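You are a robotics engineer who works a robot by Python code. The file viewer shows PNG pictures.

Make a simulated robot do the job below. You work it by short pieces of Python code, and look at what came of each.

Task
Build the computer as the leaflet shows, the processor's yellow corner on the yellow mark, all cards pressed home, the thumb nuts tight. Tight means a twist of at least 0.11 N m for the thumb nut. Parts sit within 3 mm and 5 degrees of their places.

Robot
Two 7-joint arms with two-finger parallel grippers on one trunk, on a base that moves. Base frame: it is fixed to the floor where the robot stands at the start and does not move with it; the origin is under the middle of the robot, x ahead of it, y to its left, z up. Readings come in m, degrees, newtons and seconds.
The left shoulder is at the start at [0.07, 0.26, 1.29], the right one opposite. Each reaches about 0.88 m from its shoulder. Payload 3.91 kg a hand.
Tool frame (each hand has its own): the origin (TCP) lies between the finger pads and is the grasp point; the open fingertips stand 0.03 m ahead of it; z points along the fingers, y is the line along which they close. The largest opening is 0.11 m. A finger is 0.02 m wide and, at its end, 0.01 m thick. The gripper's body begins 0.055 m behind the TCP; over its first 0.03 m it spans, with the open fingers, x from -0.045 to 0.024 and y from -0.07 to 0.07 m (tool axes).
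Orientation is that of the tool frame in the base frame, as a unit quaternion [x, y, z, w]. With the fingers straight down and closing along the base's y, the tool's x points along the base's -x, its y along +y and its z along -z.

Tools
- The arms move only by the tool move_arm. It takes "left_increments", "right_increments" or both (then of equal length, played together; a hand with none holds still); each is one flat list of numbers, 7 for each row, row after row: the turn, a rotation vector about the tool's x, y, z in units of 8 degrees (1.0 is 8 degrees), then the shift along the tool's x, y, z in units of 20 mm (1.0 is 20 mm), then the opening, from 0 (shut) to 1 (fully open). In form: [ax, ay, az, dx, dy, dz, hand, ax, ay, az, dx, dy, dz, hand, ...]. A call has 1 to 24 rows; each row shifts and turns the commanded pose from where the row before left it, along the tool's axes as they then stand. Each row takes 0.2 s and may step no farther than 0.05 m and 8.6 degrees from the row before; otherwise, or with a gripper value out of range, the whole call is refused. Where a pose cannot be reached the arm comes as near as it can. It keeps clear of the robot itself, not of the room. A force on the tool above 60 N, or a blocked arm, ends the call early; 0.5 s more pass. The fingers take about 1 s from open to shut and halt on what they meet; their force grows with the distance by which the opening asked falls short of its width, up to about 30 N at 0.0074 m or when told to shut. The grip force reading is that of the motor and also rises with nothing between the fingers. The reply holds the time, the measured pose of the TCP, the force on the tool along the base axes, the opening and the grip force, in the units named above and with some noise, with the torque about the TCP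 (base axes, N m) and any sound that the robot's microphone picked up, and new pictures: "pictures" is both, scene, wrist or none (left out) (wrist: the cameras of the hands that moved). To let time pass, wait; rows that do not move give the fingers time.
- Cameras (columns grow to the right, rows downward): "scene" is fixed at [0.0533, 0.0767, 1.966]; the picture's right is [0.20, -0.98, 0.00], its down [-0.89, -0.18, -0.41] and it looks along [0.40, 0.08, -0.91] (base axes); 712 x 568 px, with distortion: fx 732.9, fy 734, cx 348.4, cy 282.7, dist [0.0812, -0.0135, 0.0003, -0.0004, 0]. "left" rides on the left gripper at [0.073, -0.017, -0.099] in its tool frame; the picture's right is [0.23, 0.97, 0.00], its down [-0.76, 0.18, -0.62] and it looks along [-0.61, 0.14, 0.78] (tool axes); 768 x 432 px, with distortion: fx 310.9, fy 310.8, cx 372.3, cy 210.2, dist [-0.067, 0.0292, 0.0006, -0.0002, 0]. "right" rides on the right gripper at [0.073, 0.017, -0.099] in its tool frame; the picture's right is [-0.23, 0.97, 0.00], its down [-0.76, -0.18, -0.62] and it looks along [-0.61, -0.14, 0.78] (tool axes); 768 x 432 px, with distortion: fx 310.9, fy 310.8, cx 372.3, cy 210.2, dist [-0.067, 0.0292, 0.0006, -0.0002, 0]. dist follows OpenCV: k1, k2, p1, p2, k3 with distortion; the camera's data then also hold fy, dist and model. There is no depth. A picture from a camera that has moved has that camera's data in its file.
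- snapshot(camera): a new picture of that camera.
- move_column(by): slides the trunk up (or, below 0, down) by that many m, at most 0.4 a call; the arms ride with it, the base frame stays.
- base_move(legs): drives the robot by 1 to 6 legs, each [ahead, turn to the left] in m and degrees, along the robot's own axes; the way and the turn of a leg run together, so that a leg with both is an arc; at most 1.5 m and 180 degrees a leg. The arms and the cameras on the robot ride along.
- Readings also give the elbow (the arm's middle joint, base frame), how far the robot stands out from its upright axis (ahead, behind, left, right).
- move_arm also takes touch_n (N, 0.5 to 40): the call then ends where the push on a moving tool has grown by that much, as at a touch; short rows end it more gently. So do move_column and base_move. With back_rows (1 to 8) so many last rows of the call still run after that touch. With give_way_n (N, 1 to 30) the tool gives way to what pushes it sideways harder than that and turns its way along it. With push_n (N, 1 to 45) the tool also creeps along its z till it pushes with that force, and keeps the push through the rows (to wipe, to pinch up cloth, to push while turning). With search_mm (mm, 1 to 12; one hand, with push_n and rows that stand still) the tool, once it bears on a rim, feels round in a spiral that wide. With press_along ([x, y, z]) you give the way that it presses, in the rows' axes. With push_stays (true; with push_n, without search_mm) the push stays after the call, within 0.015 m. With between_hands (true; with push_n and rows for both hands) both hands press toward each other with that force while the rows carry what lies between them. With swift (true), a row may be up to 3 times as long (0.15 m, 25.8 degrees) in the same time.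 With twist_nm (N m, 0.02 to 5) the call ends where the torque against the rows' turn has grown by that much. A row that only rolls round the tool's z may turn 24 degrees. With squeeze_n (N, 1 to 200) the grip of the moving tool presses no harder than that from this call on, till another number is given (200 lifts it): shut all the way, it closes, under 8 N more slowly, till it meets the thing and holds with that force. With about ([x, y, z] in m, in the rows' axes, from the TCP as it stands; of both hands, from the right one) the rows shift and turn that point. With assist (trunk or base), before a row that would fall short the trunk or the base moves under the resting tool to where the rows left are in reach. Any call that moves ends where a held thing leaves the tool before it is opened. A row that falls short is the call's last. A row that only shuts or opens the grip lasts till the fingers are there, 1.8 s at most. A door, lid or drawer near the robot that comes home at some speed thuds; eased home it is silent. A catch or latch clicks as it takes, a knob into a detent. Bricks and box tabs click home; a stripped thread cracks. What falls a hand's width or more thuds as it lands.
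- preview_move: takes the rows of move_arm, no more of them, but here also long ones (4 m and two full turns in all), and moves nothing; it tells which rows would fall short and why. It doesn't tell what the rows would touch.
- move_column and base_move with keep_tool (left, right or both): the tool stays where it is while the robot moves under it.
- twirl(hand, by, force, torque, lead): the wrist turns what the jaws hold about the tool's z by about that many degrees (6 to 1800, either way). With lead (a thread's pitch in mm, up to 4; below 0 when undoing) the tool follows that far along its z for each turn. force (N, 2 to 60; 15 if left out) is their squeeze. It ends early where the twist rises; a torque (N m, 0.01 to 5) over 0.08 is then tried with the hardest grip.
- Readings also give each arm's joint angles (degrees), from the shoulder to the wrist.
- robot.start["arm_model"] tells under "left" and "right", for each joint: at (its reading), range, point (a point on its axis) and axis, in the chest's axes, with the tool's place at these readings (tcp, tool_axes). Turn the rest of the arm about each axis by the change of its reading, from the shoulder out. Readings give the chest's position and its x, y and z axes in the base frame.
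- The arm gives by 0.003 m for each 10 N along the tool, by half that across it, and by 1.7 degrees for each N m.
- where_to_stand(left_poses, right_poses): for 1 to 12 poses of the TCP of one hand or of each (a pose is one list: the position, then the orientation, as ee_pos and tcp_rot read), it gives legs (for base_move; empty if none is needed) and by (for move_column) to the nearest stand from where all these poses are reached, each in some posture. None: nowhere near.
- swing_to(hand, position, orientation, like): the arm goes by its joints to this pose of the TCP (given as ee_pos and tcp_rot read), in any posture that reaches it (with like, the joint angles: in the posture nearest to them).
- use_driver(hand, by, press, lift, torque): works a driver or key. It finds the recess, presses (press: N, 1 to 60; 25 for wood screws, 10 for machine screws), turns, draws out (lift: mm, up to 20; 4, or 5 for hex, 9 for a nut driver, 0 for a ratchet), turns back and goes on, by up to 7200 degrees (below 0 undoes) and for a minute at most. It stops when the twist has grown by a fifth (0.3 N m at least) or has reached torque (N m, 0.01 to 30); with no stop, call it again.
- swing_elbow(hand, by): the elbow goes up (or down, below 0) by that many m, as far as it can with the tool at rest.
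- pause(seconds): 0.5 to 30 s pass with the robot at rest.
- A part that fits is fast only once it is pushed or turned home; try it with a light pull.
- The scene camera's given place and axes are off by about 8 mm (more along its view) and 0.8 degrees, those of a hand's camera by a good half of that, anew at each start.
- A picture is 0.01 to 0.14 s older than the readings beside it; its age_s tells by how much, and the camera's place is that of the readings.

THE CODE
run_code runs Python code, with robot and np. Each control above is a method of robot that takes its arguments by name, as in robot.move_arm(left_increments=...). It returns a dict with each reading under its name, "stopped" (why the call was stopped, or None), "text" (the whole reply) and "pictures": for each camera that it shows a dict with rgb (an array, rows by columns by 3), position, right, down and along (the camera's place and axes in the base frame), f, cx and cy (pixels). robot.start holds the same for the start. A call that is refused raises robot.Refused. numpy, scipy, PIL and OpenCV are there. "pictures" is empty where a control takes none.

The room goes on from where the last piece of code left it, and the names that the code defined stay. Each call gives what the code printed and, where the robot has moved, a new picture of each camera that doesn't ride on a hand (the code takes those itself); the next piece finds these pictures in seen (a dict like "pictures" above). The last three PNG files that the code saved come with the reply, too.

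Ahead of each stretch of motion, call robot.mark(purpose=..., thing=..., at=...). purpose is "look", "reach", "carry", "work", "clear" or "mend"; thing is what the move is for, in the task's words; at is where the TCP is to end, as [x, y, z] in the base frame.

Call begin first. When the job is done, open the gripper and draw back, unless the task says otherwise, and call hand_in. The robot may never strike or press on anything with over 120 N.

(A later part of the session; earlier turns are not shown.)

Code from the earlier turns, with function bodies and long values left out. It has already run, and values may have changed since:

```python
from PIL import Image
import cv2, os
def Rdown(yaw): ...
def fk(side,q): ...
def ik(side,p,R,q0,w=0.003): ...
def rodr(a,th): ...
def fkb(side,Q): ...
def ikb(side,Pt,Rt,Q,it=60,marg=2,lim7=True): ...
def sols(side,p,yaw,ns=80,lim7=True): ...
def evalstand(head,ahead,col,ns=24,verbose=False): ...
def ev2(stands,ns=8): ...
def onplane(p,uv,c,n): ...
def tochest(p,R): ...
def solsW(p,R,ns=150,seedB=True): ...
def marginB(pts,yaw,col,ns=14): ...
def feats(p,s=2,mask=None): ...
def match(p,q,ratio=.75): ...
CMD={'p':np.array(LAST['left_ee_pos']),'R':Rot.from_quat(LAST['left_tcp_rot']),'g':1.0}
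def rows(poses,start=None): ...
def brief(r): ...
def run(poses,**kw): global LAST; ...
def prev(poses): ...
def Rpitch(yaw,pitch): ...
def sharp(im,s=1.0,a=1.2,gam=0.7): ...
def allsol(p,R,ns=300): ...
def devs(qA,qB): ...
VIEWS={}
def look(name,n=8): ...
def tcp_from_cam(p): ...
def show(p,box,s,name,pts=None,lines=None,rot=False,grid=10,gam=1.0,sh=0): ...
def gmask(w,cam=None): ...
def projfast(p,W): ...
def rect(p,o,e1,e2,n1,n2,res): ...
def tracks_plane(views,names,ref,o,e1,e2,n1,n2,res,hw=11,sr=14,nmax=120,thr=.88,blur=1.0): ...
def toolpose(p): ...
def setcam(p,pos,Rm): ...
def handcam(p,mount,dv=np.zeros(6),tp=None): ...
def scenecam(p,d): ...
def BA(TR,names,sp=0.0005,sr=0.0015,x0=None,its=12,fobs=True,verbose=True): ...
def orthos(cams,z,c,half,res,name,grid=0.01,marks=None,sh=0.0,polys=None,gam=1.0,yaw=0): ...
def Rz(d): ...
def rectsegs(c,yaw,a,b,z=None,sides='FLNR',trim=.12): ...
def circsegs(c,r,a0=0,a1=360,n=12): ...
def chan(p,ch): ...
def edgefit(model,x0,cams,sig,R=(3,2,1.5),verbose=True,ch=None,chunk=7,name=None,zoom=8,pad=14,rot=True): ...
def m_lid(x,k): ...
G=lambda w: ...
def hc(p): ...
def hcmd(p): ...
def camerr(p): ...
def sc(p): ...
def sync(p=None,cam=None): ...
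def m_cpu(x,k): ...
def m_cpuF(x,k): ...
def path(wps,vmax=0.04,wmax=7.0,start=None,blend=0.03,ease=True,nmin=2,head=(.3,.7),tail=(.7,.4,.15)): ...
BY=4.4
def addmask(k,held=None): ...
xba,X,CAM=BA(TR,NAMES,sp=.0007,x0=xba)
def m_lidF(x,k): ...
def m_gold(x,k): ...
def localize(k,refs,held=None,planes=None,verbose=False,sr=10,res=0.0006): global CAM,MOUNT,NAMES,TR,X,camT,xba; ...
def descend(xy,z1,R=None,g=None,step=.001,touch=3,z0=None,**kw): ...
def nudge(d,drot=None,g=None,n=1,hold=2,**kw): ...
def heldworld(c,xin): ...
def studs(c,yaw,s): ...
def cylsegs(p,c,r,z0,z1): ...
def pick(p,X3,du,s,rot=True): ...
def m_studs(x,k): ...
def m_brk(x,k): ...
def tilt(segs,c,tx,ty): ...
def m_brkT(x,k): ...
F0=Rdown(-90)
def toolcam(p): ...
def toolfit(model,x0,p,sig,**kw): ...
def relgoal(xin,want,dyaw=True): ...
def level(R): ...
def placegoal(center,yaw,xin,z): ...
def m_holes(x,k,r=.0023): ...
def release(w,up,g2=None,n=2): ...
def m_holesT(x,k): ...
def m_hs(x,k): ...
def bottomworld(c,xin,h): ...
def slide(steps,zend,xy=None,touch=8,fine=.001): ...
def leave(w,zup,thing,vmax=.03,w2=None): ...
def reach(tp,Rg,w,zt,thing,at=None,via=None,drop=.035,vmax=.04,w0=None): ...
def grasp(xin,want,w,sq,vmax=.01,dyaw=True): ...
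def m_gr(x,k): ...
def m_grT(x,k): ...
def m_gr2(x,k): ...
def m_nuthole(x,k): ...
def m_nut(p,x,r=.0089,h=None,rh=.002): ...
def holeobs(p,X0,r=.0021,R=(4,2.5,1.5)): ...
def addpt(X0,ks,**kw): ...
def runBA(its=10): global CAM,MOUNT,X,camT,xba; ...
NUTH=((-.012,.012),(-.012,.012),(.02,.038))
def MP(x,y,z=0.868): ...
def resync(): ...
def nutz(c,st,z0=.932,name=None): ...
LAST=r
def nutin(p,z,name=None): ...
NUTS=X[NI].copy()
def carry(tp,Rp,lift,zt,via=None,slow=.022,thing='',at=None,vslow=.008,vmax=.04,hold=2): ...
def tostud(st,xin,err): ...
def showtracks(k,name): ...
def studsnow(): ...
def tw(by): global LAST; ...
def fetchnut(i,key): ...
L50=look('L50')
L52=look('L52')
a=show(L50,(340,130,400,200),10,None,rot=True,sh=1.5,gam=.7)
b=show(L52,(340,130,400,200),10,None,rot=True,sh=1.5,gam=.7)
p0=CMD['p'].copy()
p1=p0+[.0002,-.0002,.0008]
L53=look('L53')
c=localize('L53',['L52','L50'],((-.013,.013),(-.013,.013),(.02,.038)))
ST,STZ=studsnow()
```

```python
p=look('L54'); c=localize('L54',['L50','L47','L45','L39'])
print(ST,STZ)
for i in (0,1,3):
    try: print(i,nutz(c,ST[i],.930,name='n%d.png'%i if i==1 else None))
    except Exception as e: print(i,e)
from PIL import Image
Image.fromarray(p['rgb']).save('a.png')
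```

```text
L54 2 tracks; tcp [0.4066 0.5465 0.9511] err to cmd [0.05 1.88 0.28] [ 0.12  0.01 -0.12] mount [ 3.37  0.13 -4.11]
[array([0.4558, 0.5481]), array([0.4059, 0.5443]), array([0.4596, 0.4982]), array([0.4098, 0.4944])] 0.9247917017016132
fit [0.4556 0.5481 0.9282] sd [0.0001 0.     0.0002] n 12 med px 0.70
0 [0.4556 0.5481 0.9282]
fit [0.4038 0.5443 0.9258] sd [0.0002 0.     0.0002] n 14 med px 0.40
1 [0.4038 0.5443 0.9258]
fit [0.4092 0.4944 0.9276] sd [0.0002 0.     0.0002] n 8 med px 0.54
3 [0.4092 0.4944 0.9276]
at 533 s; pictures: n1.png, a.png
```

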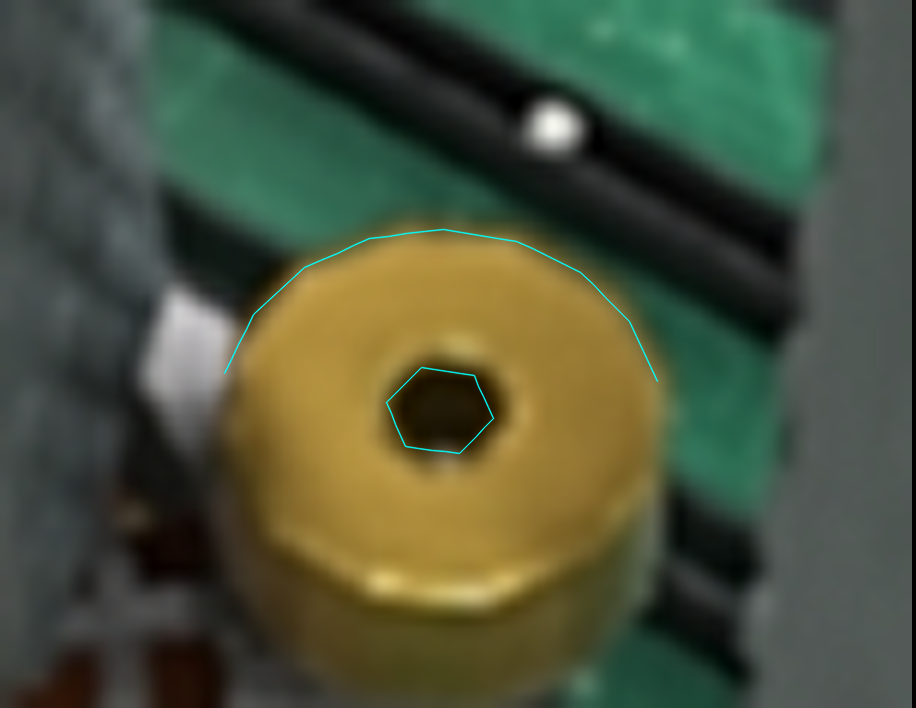

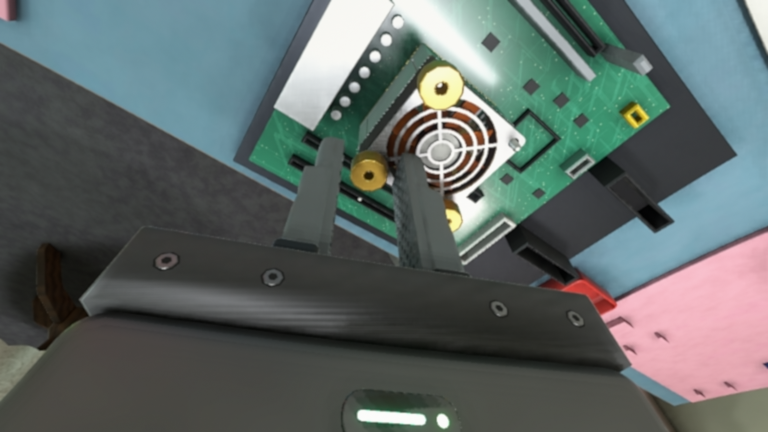

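```python
print(CMD['p'],CMD['R'].as_euler('xyz',degrees=True),CMD['g'],NUTS,NUTH, F0.as_quat())
```

```text
[0.4066 0.5446 0.9508] [-179.8033   -0.1643   26.5989] 0.24454545454545454 [[ 0.5455  0.0169  0.8675]
 [ 0.5073 -0.0807  0.8673]
 [ 0.6153  0.0247  0.8676]
 [ 0.6323 -0.0709  0.8679]] ((-0.012, 0.012), (-0.012, 0.012), (0.02, 0.038)) [0.7071 0.7071 0.     0.    ]
at 533 s; pictures: none, as the robot has not moved
```

```python
print([k for k in CAM])
def fpoly(c,yaw,w,th=.009,fw=.02):
    # finger footprints; yaw= Rdown yaw
    R=Rdown(yaw); out=[]
    for s in (1,-1):
        out.append([np.array(c)[:2]+R.apply([a*fw/2,s*(w/2+b*th),0])[:2] for a,b in ((1,0),(1,1),(-1,1),(-1,0))])
    return out
ks=['L43','L48','L37','S']
orthos([CAM[k] for k in ks],0.862,(0.63,-0.07),(.06,.08),.00025,'a.png',polys=fpoly(NUTS[3],-175.6,.028),marks=[NUTS[3]])
```

```text
['L0', 'L1', 'L2', 'L3', 'L4', 'L6', 'L7', 'L8', 'S', 'L11', 'L12', 'L13', 'L14', 'L15', 'L16', 'L19', 'L20', 'L21', 'L22', 'L25', 'L26', 'L27', 'L30', 'L31', 'L34', 'L35', 'L36', 'L23', 'L28', 'L32', 'L37', 'L38', 'L39', 'L40', 'L41', 'L42', 'L43', 'L44', 'L45', 'L46', 'L47', 'L48', 'L49', 'L50', 'L51', 'L52', 'L53', 'L54']
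at 533 s; pictures: a.png
```

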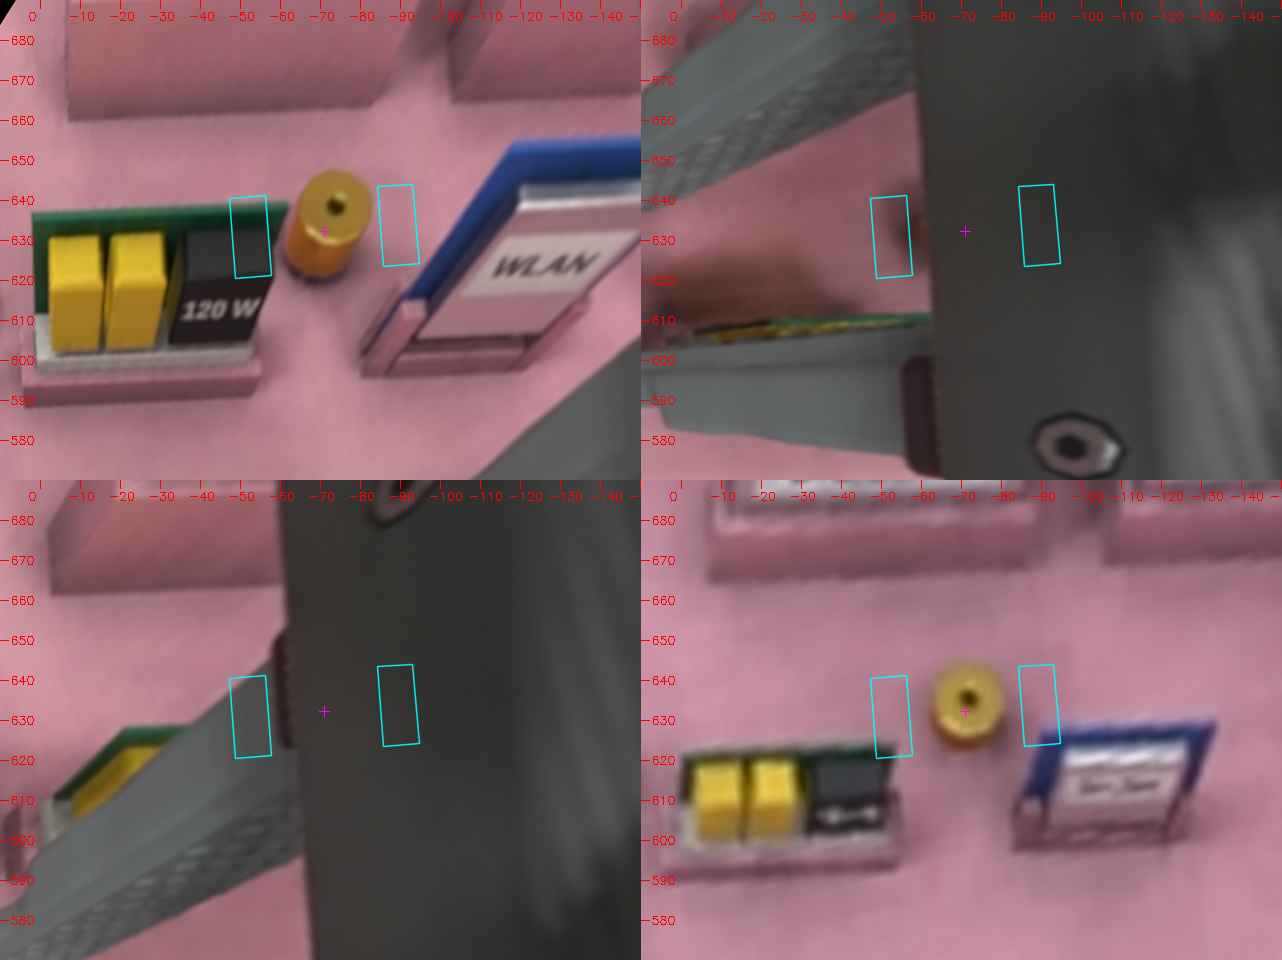

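```python
p0=CMD['p'].copy(); Rg=Rdown(-180+BY); tp=np.r_[NUTS[3][:2],.940]
d=tp[:2]-p0[:2]; d/=np.linalg.norm(d)
W=[(np.r_[p0[:2],.982],level(CMD['R']),G(.028)),(np.r_[p0[:2]+d*.04,.995],None,G(.028)),(np.r_[tp[:2]-d*.06,.99],Rg,G(.028)),(tp+[0,0,.02],Rg,G(.028)),(tp,Rg,G(.028))]
ps=path(W,blend=.015,wmax=8,tail=(.7,.4,.15),vmax=.045); ps+=[ps[-1]]*1
r=prev(ps)
if 'every row' in r['text']:
    robot.mark(purpose='reach',thing='thumb nut',at=[float(NUTS[3][0]),float(NUTS[3][1]),.891])
    run(ps); p=look('L55'); camerr(p); addmask('L55'); Image.fromarray(p['rgb']).save('a.png')
```

```text
20 rows: every row is in reach
t 537.4 pos [ 0.6347 -0.0713  0.9422] err mm [ 2.4 -0.4  2.2] rot err [0.22 0.12 0.41] F [0.4, -0.6, -0.2] T [0.0, 0.02, -0.01] w 0.0279 gf 0.1
   q [91.4, 8.2, -114.2, 68.2, -68.2, 10.0, -24.2] chest z 1.2921 stopped: None
   | left joints allow a turn about the tool's z of: [160.0, -200.0]
cam-derived tcp err mm [3.38 1.14 1.41] rot [ 0.25 -0.07  0.47]
at 537 s; pictures: scene, a.png
```

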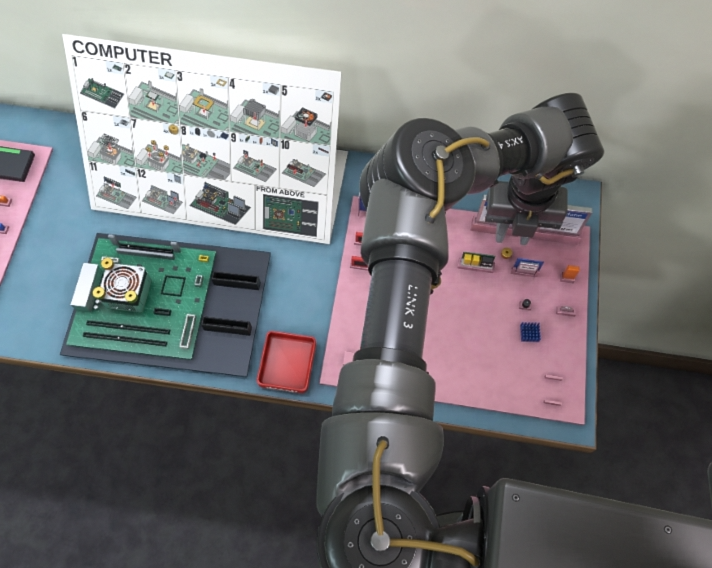

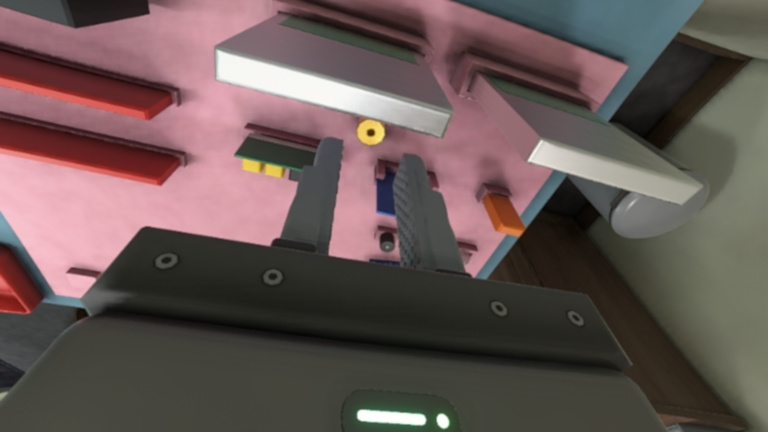

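```python
p=VIEWS['L55']
c=localize('L55',['L43','L48','L37','L4','S'],planes=[(np.array([0.40,-0.22,0.855]),0.36,0.42)])
q=dict(c); q.pop('occ',None)
x=edgefit(lambda x,k:m_nut(q,x,.0089),NUTS[3],[q],[.003,.003,.00001],R=(5,3,1.5),name='a.png',zoom=12,pad=20)
print(x-NUTS[3], x-c['tcp'])
```

```text
L55 11 tracks; tcp [ 0.6365 -0.0696  0.9415] err to cmd [4.17 1.34 1.48] [ 0.25 -0.1   0.44] mount [ 3.38  0.1  -4.16]
fit [ 0.6344 -0.0708  0.8679] sd [0.0001 0.0001 0.    ] n 14 med px 0.34
[ 0.002   0.0002 -0.    ] [-0.0021 -0.0012 -0.0735]
at 537 s; pictures: a.png
```

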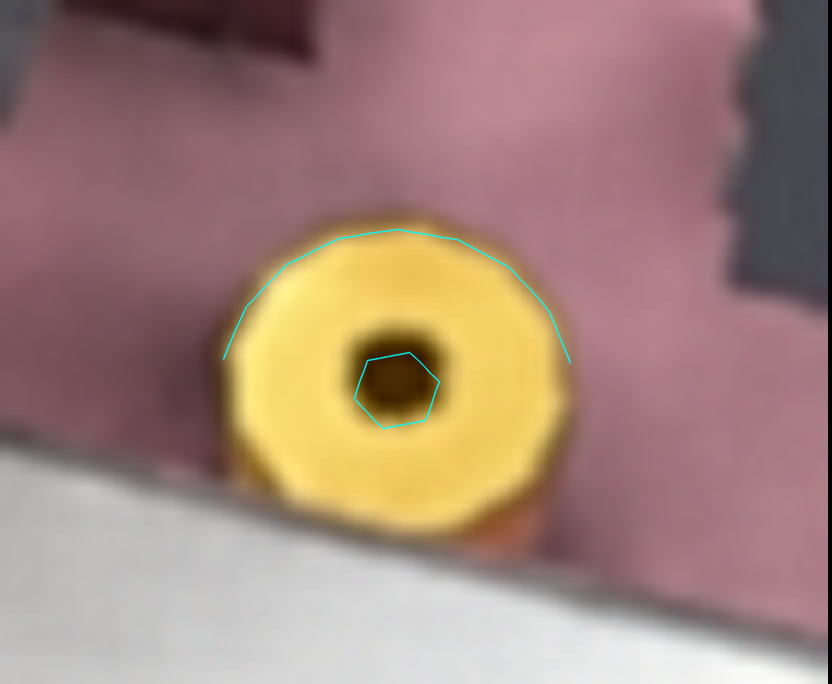

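```python
x=edgefit(lambda x,k:circsegs(x[:3],x[3],n=14)+circsegs(x[:3],.0024,n=6),[.6335,-.0708,.8679,.0087],[q],[.003,.003,.00001,.0003],R=(2,1.5),name='a.png',zoom=12,pad=20)
print(x[:3]-NUTS[3], x[:3]-c['tcp'])
t,Rt=toolpose(p); print(t,LAST['left_ee_pos'])
```

```text
fit [ 0.6336 -0.071   0.8679  0.0083] sd [0.0001 0.0001 0.     0.0001] n 20 med px 0.15
[ 0.0013 -0.0001 -0.    ] [-0.0029 -0.0014 -0.0736]
[ 0.6357 -0.0698  0.9414] [0.6347, -0.0713, 0.9422]
at 537 s; pictures: a.png
```

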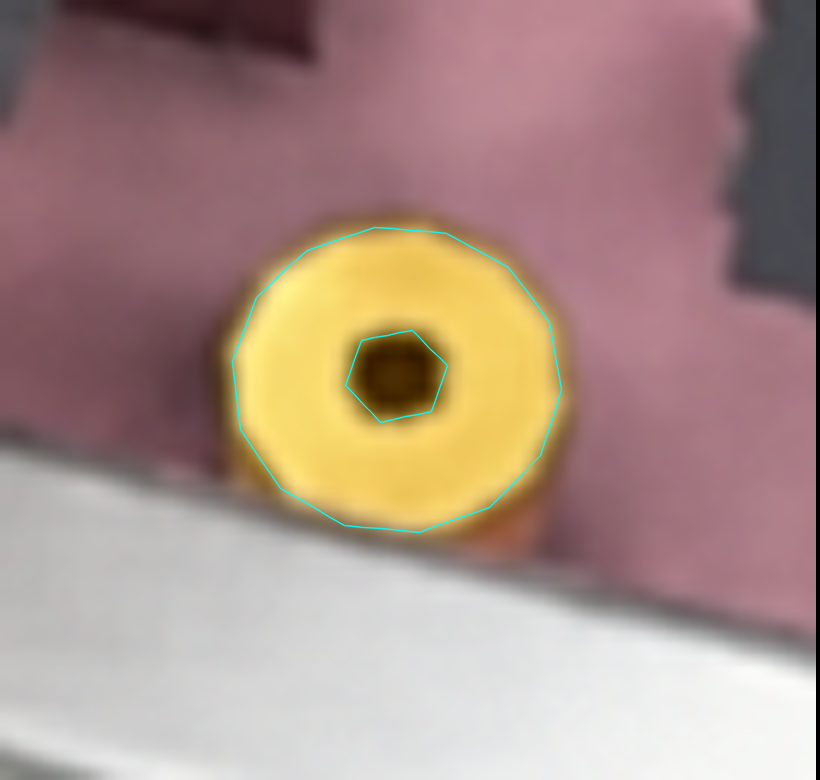

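```python
sync(p,cam=c)
tg=np.array([x[0]-.0003,x[1]+.0002,x[2]+.024]); Rg=Rdown(-180+BY)
ps=path([(tg+[0,0,.022],Rg,G(.028)),(tg+[0,0,.005],Rg,G(.028))],vmax=.02,head=(.6,),tail=(.7,.4),blend=.005)+[(tg+[0,0,.0015],Rg,G(.028)),(tg,Rg,G(.028))]
run(ps,touch_n=6) if False else None
ps+=[(tg,Rg,0)]*3
prev(ps); run(ps,squeeze_n=20)
p=look('L56'); camerr(p); Image.fromarray(p['rgb']).save('a.png')
```

```text
sync shift mm [4.17 1.34 1.48] [ 0.25 -0.1   0.44]
9 rows: every row is in reach
t 540.1 pos [ 0.6323 -0.0715  0.8918] err mm [-1.  -0.7 -0.1] rot err [-0.23  0.11 -0.04] F [0.7, -1.0, 0.9] T [0.01, 0.0, -0.02] w 0.017 gf 17.5
   q [86.3, 7.2, -115.8, 64.6, -64.4, 7.8, -26.3] chest z 1.2921 stopped: None
   | left joints allow a turn about the tool's z of: [160.0, -210.0]
cam-derived tcp err mm [-0.65  0.11  1.13] rot [-0.21 -0.04 -0.08]
at 540 s; pictures: scene, a.png
```

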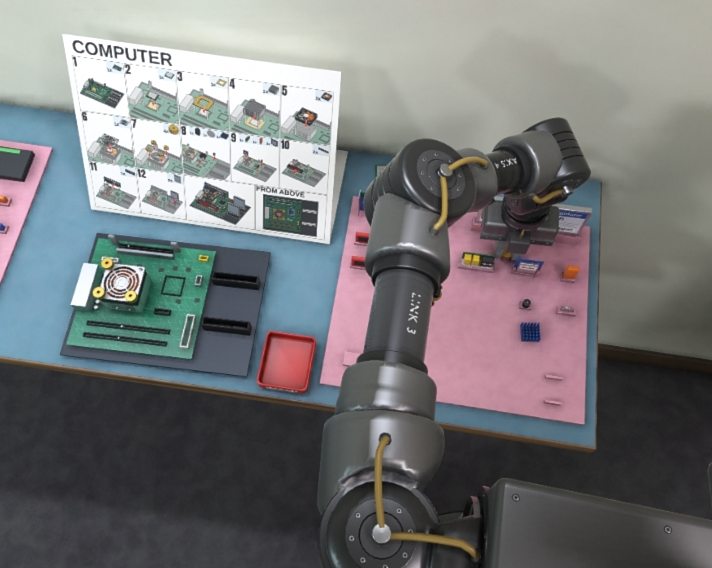

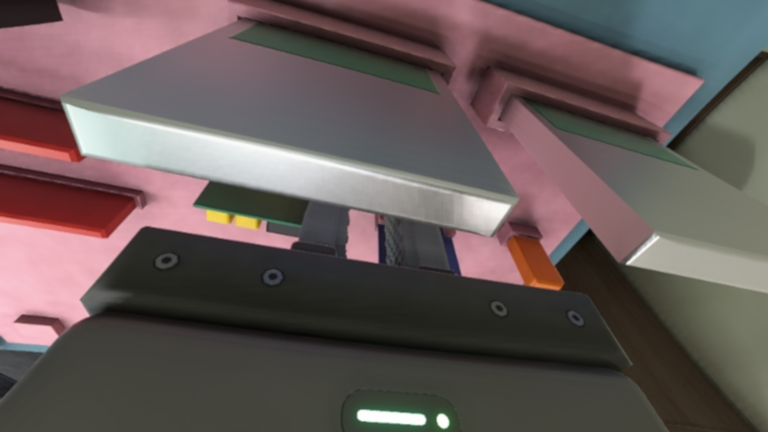

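```python
st=ST[2]; tp,Rp=placegoal(st,BY,np.array([0,0,-.024,0]),0.9685); p0=CMD['p'].copy()
print(tp,Rp.as_euler('xyz',degrees=True))
r=carry(tp,Rp,.07,0.99,via=[((p0[0]-.02,p0[1]+.08,0.985),Rdown(-180+BY+12),0)],thing='thumb nut',at=[st[0],st[1],0.957],slow=.012)
p=look('L57'); c=localize('L57',['L53','L52','L50','L47','L45','L39'],held=NUTH)
xin=nutin(p,-.024,'b.png'); print(xin, heldworld(c,xin), st); Image.fromarray(p['rgb']).save('a.png')
```

```text
[0.4596 0.4982 0.9685] [180.    0.   94.4]
24 rows: every row is in reach
t 545.0 pos [0.4597 0.4981 0.9655] err mm [ 0.1 -0.1 -3. ] rot err [-0.09  0.24 -0.43] F [0.2, 0.3, 0.4] T [0.03, -0.01, -0.01] w 0.017 gf 17.2
   q [97.3, 70.4, -119.4, 62.3, -71.2, 12.5, -3.5] chest z 1.294 stopped: None
   | left joints allow a turn about the tool's z of: [170.0, -180.0]
L57 11 tracks; tcp [0.4594 0.4987 0.9654] err to cmd [-0.26  0.48 -3.13] [-0.04  0.21 -0.58] mount [ 3.39  0.1  -4.12]
fit [-0.      0.0009 -0.024 ] sd [0.0001 0.0001 0.    ] n 8 med px 0.28
[-0.      0.0009 -0.024   0.    ] (array([0.4592, 0.4996, 0.9414]), np.float64(3.823546490935154)) [0.4596 0.4982]
at 545 s; pictures: scene, b.png, a.png
```

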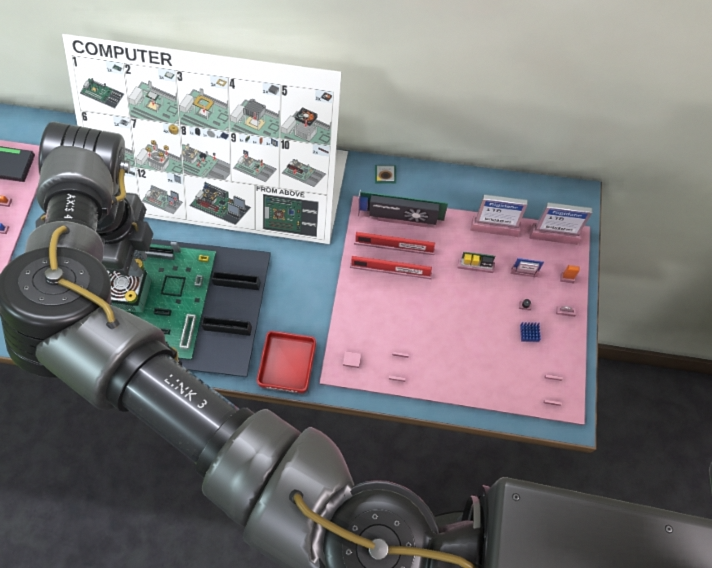

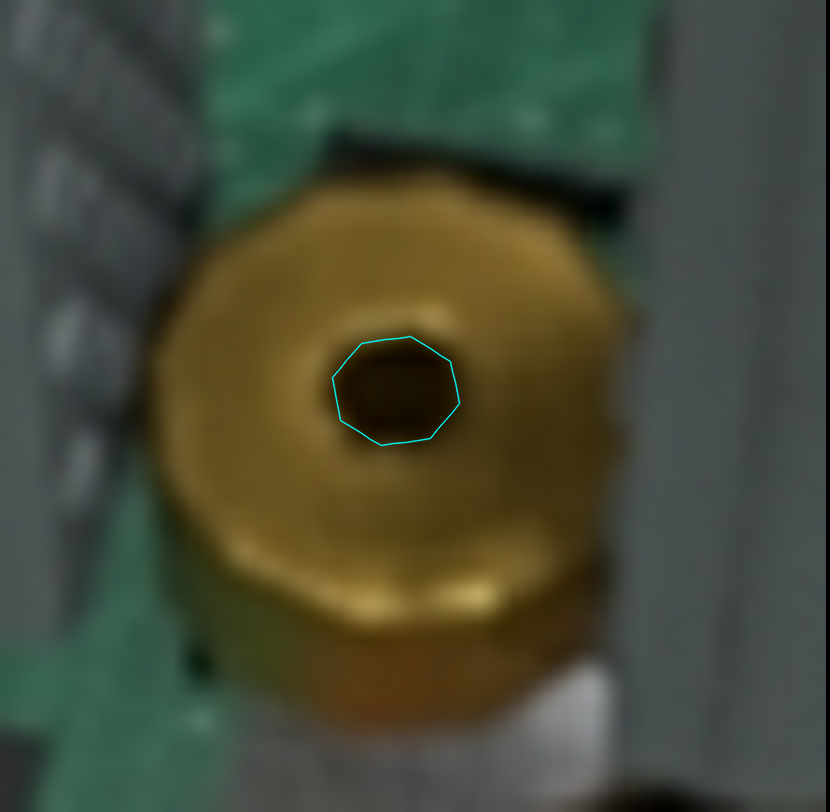

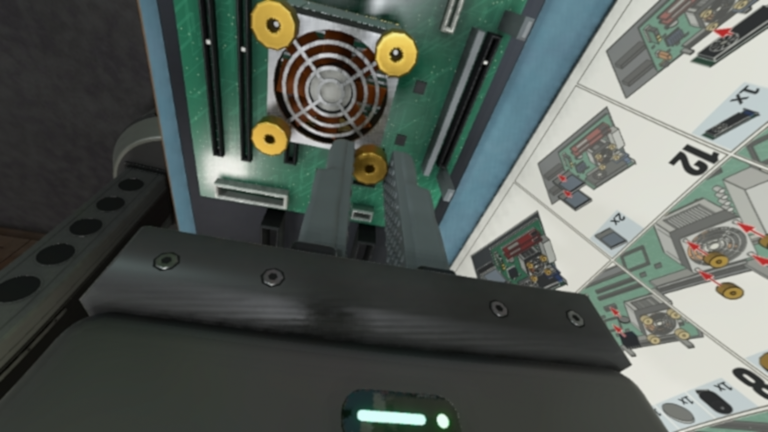

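```python
q=dict(c); q.pop('occ',None)
P={}
for i in (0,1,3):
    x=edgefit(lambda x,k:circsegs(x[:3],.0022,n=8)+m_nut(q,x,x[3])[6:],[ST[i][0],ST[i][1],.930,.0089],[q],[.002,.002,.00001,.0003],R=(3,2,1.2),name='n%d.png'%i,zoom=8,pad=20); print(i,(x[:2]-ST[i])*1000)
qt=toolcam(p); qt.pop('occ',None)
for z in (-.023,-.024,-.025,-.026):
    x=edgefit(lambda x,k:circsegs(x[:3],.0022,n=8)+m_nut(qt,x,x[3])[6:],[0,.0009+(z+.024)*.6,z,.0089],[qt],[.002,.002,.00001,.0005],R=(2,1.2),verbose=False); print(z,x, heldworld(c,np.r_[x[:3],0])[0])
```

```text
fit [0.4551 0.5483 0.93   0.009 ] sd [0.0001 0.0001 0.     0.0001] n 13 med px 0.23
0 [-0.6794  0.1842]
fit [0.4063 0.5454 0.93   0.0091] sd [0.0001 0.0001 0.     0.0001] n 14 med px 0.16
1 [0.3604 1.1117]
fit [0.4095 0.495  0.93   0.0085] sd [0.0001 0.0001 0.     0.0001] n 16 med px 0.21
3 [-0.3003  0.5867]
-0.023 [-0.0003  0.0014 -0.023   0.0084] [0.4589 0.5001 0.9424]
-0.024 [-0.0002  0.0008 -0.024   0.0084] [0.459  0.4995 0.9414]
-0.025 [-0.0001  0.0002 -0.025   0.0084] [0.4592 0.4989 0.9404]
-0.026 [ 0.     -0.0004 -0.026   0.0085] [0.4593 0.4983 0.9394]
at 545 s; pictures: n0.png, n1.png, n3.png
```

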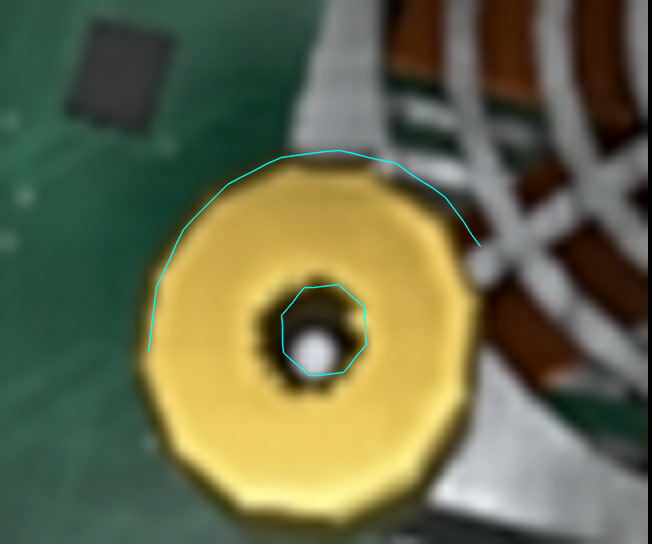

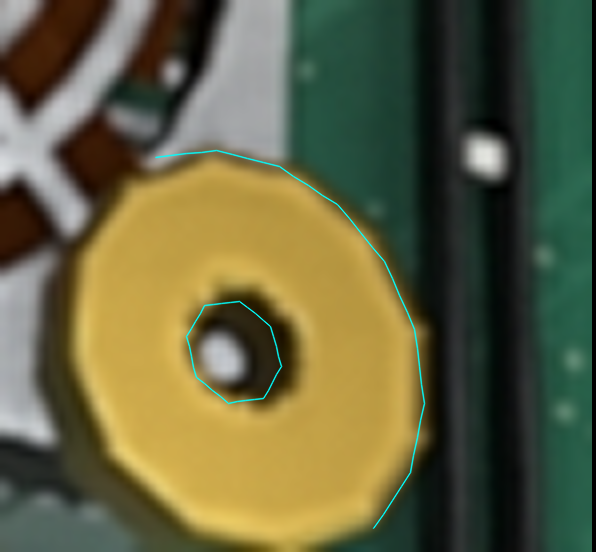

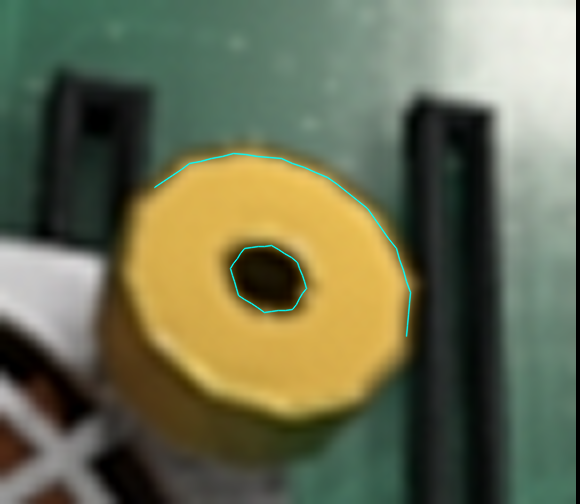

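```python
sync(p,cam=c)
r=slide([.0012,.0012,.0012],0.9545,touch=4,fine=.001)
p=look('L58'); c=localize('L58',['L57','L53','L52','L50','L47'],held=NUTH)
xin=nutin(p,-.0245,'b.png'); print(xin, heldworld(c,xin), st)
```

```text
sync shift mm [-0.26  0.48 -3.13] [-0.04  0.21 -0.58]
10 rows
t 547.6 pos [0.4594 0.4977 0.9598] err mm [ 0. -1.  5.] rot err [-0.04  0.03  0.15] F [-1.8, 0.0, -0.4] T [0.04, -0.05, -0.02] w 0.017 gf 17.9
   q [96.1, 70.0, -119.2, 61.7, -70.2, 12.8, -3.4] chest z 1.294 stopped: stopped in row 10 (left hand): the force on the tool changed by as much as was asked; the commanded pose now lies on the row's line, as far along as the tool got
   | left joints allow a turn about the tool's z of: [170.0, -180.0]
   | stopped in row 10 (left hand): the force on the tool changed by as much as was asked; the commanded pose now lies on the row's line, as far along as the tool got
L58 70 tracks; tcp [0.4598 0.4989 0.9585] err to cmd [ 0.44  0.22 -1.28] [-0.08  0.09  0.01] mount [ 3.4   0.1  -4.01]
fit [ 0.      0.0009 -0.0245] sd [0.0001 0.0001 0.    ] n 8 med px 0.35
[ 0.      0.0009 -0.0245  0.    ] (array([0.4596, 0.4998, 0.934 ]), np.float64(3.8296704260695225)) [0.4596 0.4982]
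at 548 s; pictures: scene, b.png
```

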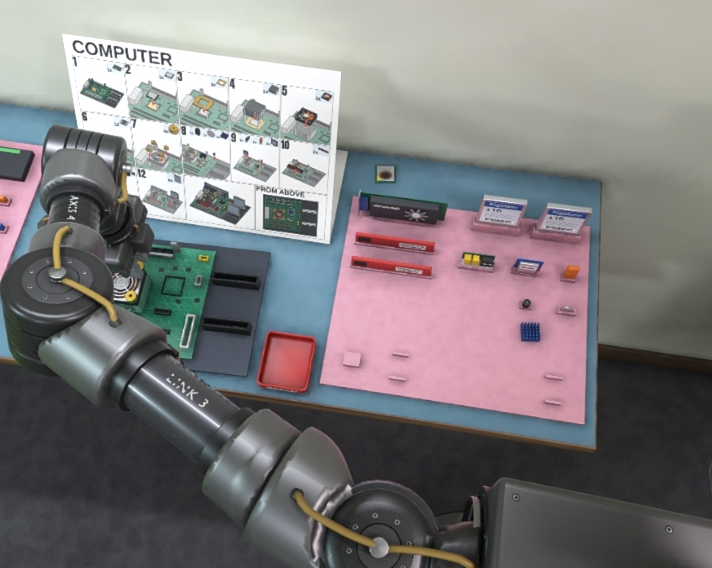

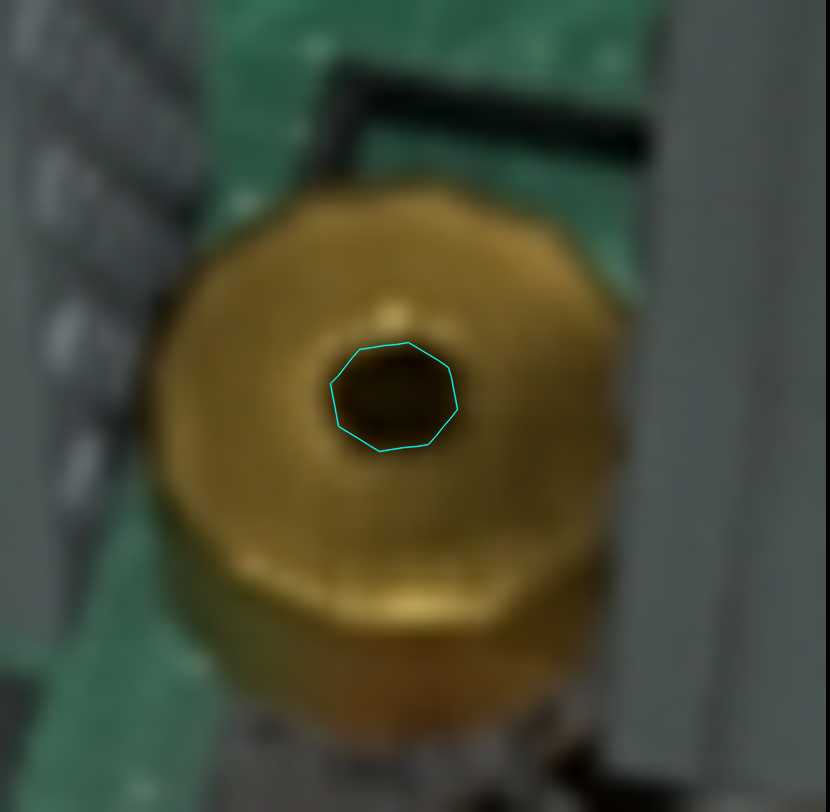

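```python
robot.mark(purpose='work',thing='thumb nut',at=[float(st[0]),float(st[1]),0.953])
r=tw(1800)
```

```text
time_s: 612.6
left_ee_pos: [0.4585, 0.4991, 0.9576]
left_tcp_rot: [0.879, -0.478, -0.004, -0.003]
left_wrist_force: [0.5, 0.1, -0.1]
left_mean force: [-0.17, 0.28, -0.01]
left_torque: [-0.01, 0.0, -0.03]
left_gripper_width: 0.0279
left_joint angles: [80.6, 71.0, -92.5, 57.9, -78.9, 2.9, -160.5]
chest position: [0.0355, -0.2033, 1.294]
fingers rolled: 1230.0
strokes: 8
at 613 s; pictures: scene
```

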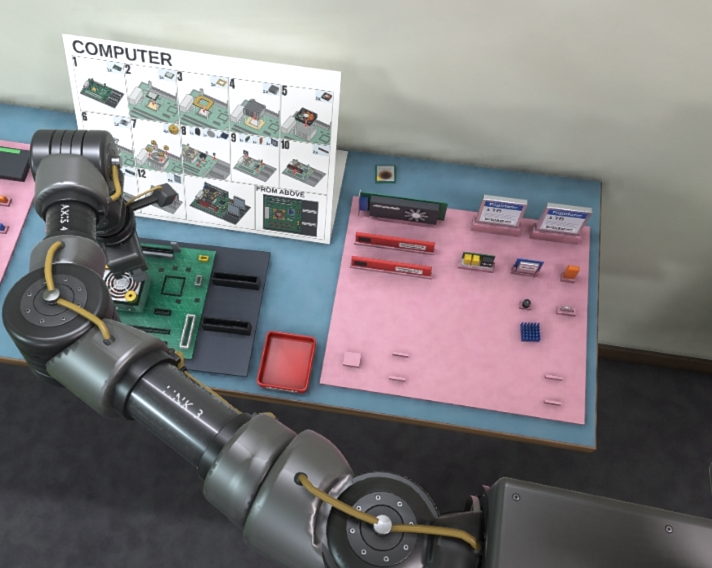

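```python
r=tw(900)
p=look('L59'); Image.fromarray(p['rgb']).save('a.png')
```

```text
time_s: 654.3
left_ee_pos: [0.4592, 0.4991, 0.9558]
left_tcp_rot: [0.984, 0.176, 0.001, -0.002]
left_wrist_force: [1.3, -0.5, 0.8]
left_mean force: [0.12, 0.03, 0.0]
left_torque: [0.03, 0.0, -0.01]
left_gripper_width: 0.0259
left_joint angles: [72.8, 70.6, -79.1, 55.7, -82.3, -1.7, -86.1]
chest position: [0.0355, -0.2033, 1.294]
fingers rolled: 279.0
strokes: 6
stopped: the twist at the wrist rose to the torque asked for
at 654 s; pictures: scene, a.png
```

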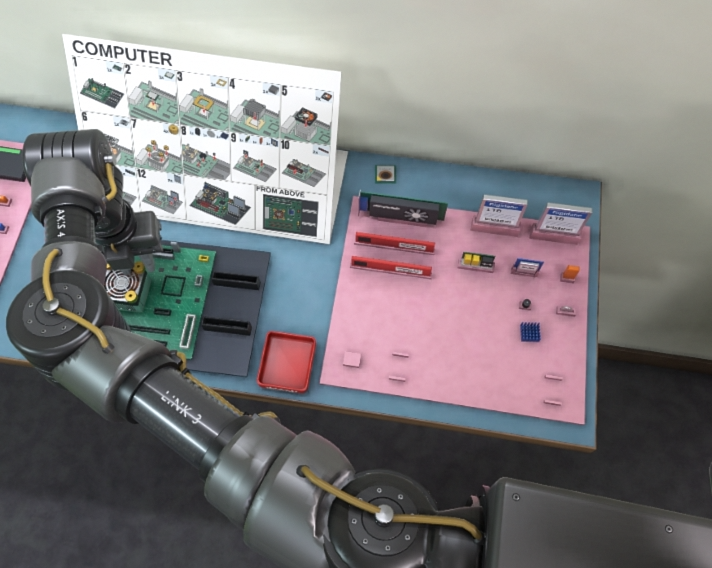

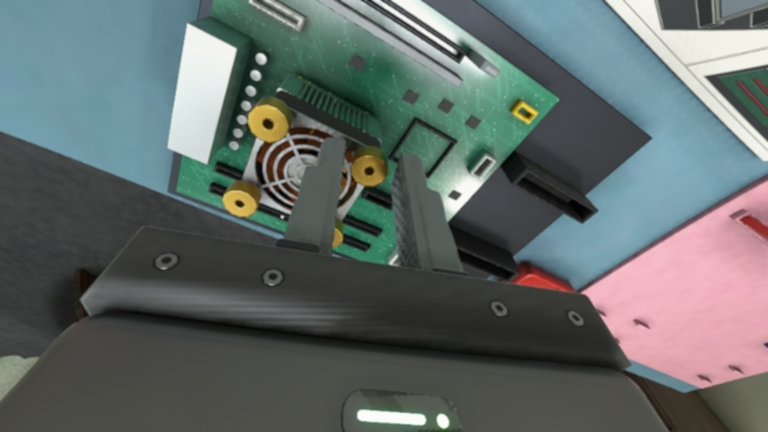

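```python
c=localize('L59',['L54','L57','L50','L47','L3','L11','L25','S'],sr=8)
q=dict(c); q.pop('occ',None)
def nutfull(q,x): return circsegs(x[:3],.0023,n=8)+m_nut(q,x,.0085)[6:]
for i in (0,1,2):
    x=edgefit(lambda x,k:nutfull(q,x),[ST[i][0],ST[i][1],.930],[q],[.002,.002,.00001],R=(4,2,1.2),name='n%d.png'%i,zoom=8,pad=25); print(i,(x[:2]-ST[i])*1000, (q['position']-x)/(q['position']-x)[2])
show(p,(230,70,420,250),5,'a.png',grid=0,sh=.7);
```

```text
L59 41 tracks; tcp [0.4602 0.4995 0.9549] err to cmd [ 1.02  0.35 -0.87] [-0.02 -0.1  -0.31] mount [ 3.39  0.07 -3.98]
fit [0.4555 0.5492 0.93  ] sd [0.0001 0.0001 0.    ] n 16 med px 0.32
0 [-0.2962  1.0588] [ 0.5491 -0.063   1.    ]
fit [0.4057 0.5455 0.93  ] sd [0.0001 0.0001 0.    ] n 16 med px 0.22
1 [-0.2398  1.2668] [ 0.9373 -0.0347  1.    ]
fit [0.4595 0.4992 0.93  ] sd [0.0001 0.0001 0.    ] n 16 med px 0.15
2 [-0.1275  0.9247] [0.5179 0.3267 1.    ]
at 654 s; pictures: n1.png, n2.png, a.png
```

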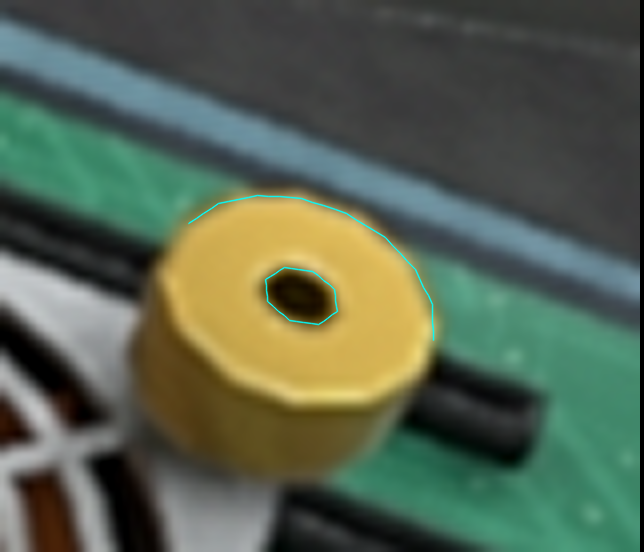

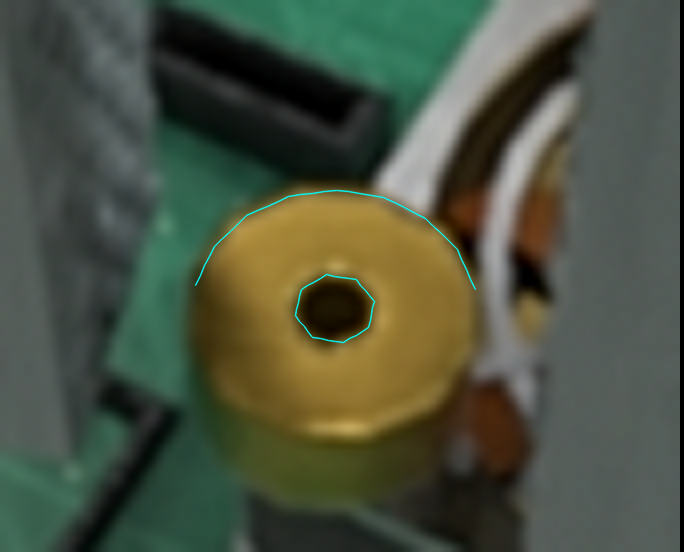

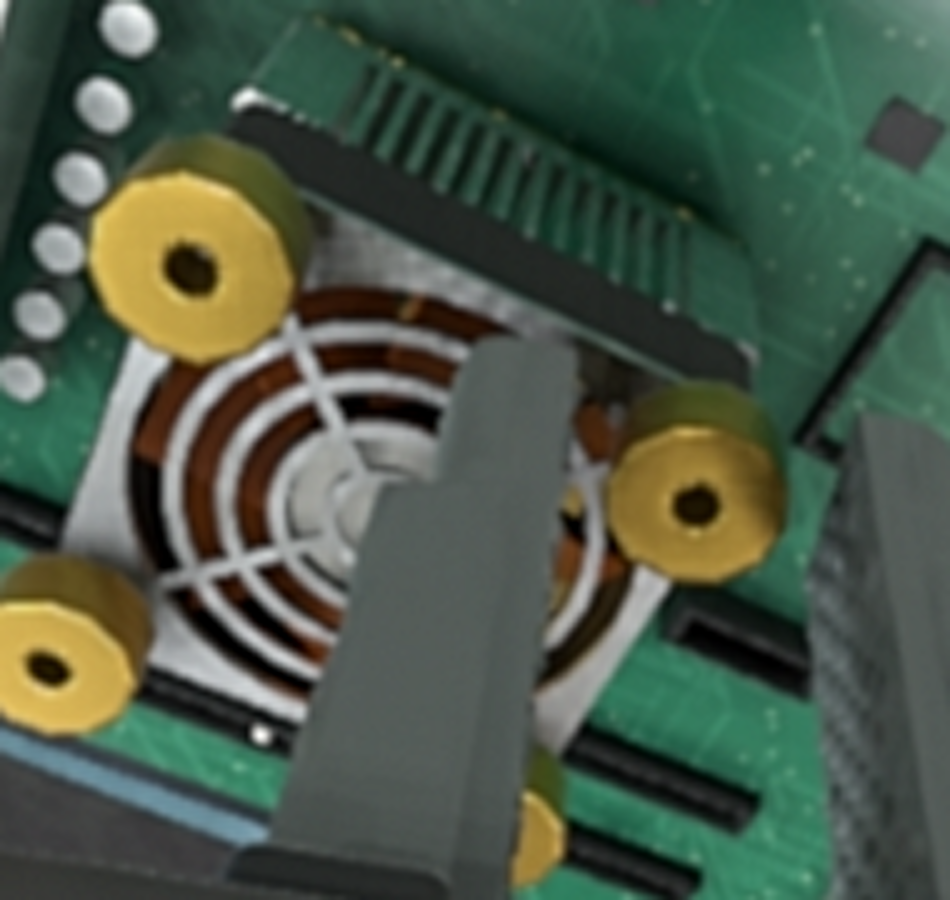

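```python
def vis(P,keys=None):
    o=[]
    for k in (keys or CAM):
        c=CAM[k]; u=projfast(c,np.array([P]))[0]; H,W=c['rgb'].shape[:2]
        d=(np.array(P)-c['position']); 
        if d@c['along']<=0 or u[0]<8 or u[1]<8 or u[0]>W-8 or u[1]>H-8: continue
        m=VIEWS[k].get('mask') if k in VIEWS else None
        if m is not None and m[int(u[1]),int(u[0])]==0: continue
        o.append((k,round(float(np.linalg.norm(d)/c['f']*1000),2),(-d/np.linalg.norm(d)).round(2).tolist()))
    return sorted(o,key=lambda t:t[1])
def multi(P,keys,half,name,px=380,rot=True,sh=.7,gam=1.0,lines=None,cols=3):
    ims=[]
    for k in keys:
        c=CAM[k] if isinstance(k,str) else k; u=projfast(c,np.array([P]))[0]; h=half*c['f']/np.linalg.norm(np.array(P)-c['position']); h=int(np.ceil(h))
        s=px/(2*h); ls=[projfast(c,np.linspace(a,b,5)) for a,b,*_ in lines] if lines else None
        im=show(c,(u[0]-h,u[1]-h,u[0]+h,u[1]+h),s,None,rot=rot and c['cam']!='scene',grid=0,sh=sh,gam=gam,lines=ls)
        o=np.zeros((px,px,3),np.uint8); o[:min(px,im.shape[0]),:min(px,im.shape[1])]=im[:px,:px]; cv2.putText(o,k if isinstance(k,str) else '',(4,16),0,.6,(255,255,0),2); ims.append(o)
    while len(ims)%cols: ims.append(np.zeros((px,px,3),np.uint8))
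    Image.fromarray(np.vstack([np.hstack(ims[i:i+cols]) for i in range(0,len(ims),cols)])).save(name)
for n,P in (('buz',(0.545,-0.11,.865)),('coin',(0.547,-0.175,.868)),('sink',(0.50,-0.122,.86)),('hdr',(.521,.422,.87))):
    print(n,vis(P))
```

```text
buz [('L32', 0.68, [-0.71, 0.07, 0.7]), ('L55', 0.81, [0.66, 0.25, 0.71]), ('S', 1.68, [-0.41, 0.14, 0.9])]
coin [('L32', 0.73, [-0.68, 0.35, 0.64]), ('S', 1.69, [-0.4, 0.19, 0.89])]
sink [('L32', 0.61, [-0.57, 0.14, 0.81]), ('S', 1.66, [-0.37, 0.15, 0.92])]
hdr [('L59', 0.72, [0.02, 0.53, 0.84]), ('L54', 0.83, [-0.21, 0.67, 0.72]), ('L36', 0.94, [-0.38, 0.6, 0.7]), ('L3', 1.28, [-0.46, 0.05, 0.89]), ('L0', 1.4, [-0.21, -0.13, 0.97]), ('L1', 1.6, [-0.12, -0.51, 0.85]), ('S', 1.71, [-0.38, -0.28, 0.88])]
at 654 s; pictures: none, as the robot has not moved
```

```python
multi((0.545,-0.11,.865),['L32','L55','L56' if 'L56' in CAM else 'L4','S','L1','L0'],.025,'a.png')
multi((0.547,-0.175,.866),['L32','L55','L4','S','L1','L23'],.025,'b.png')
multi((0.50,-0.122,.862),['L32','L55','L4','S','L1','L23'],.03,'c.png')
```

```text
at 654 s; pictures: a.png, b.png, c.png
```

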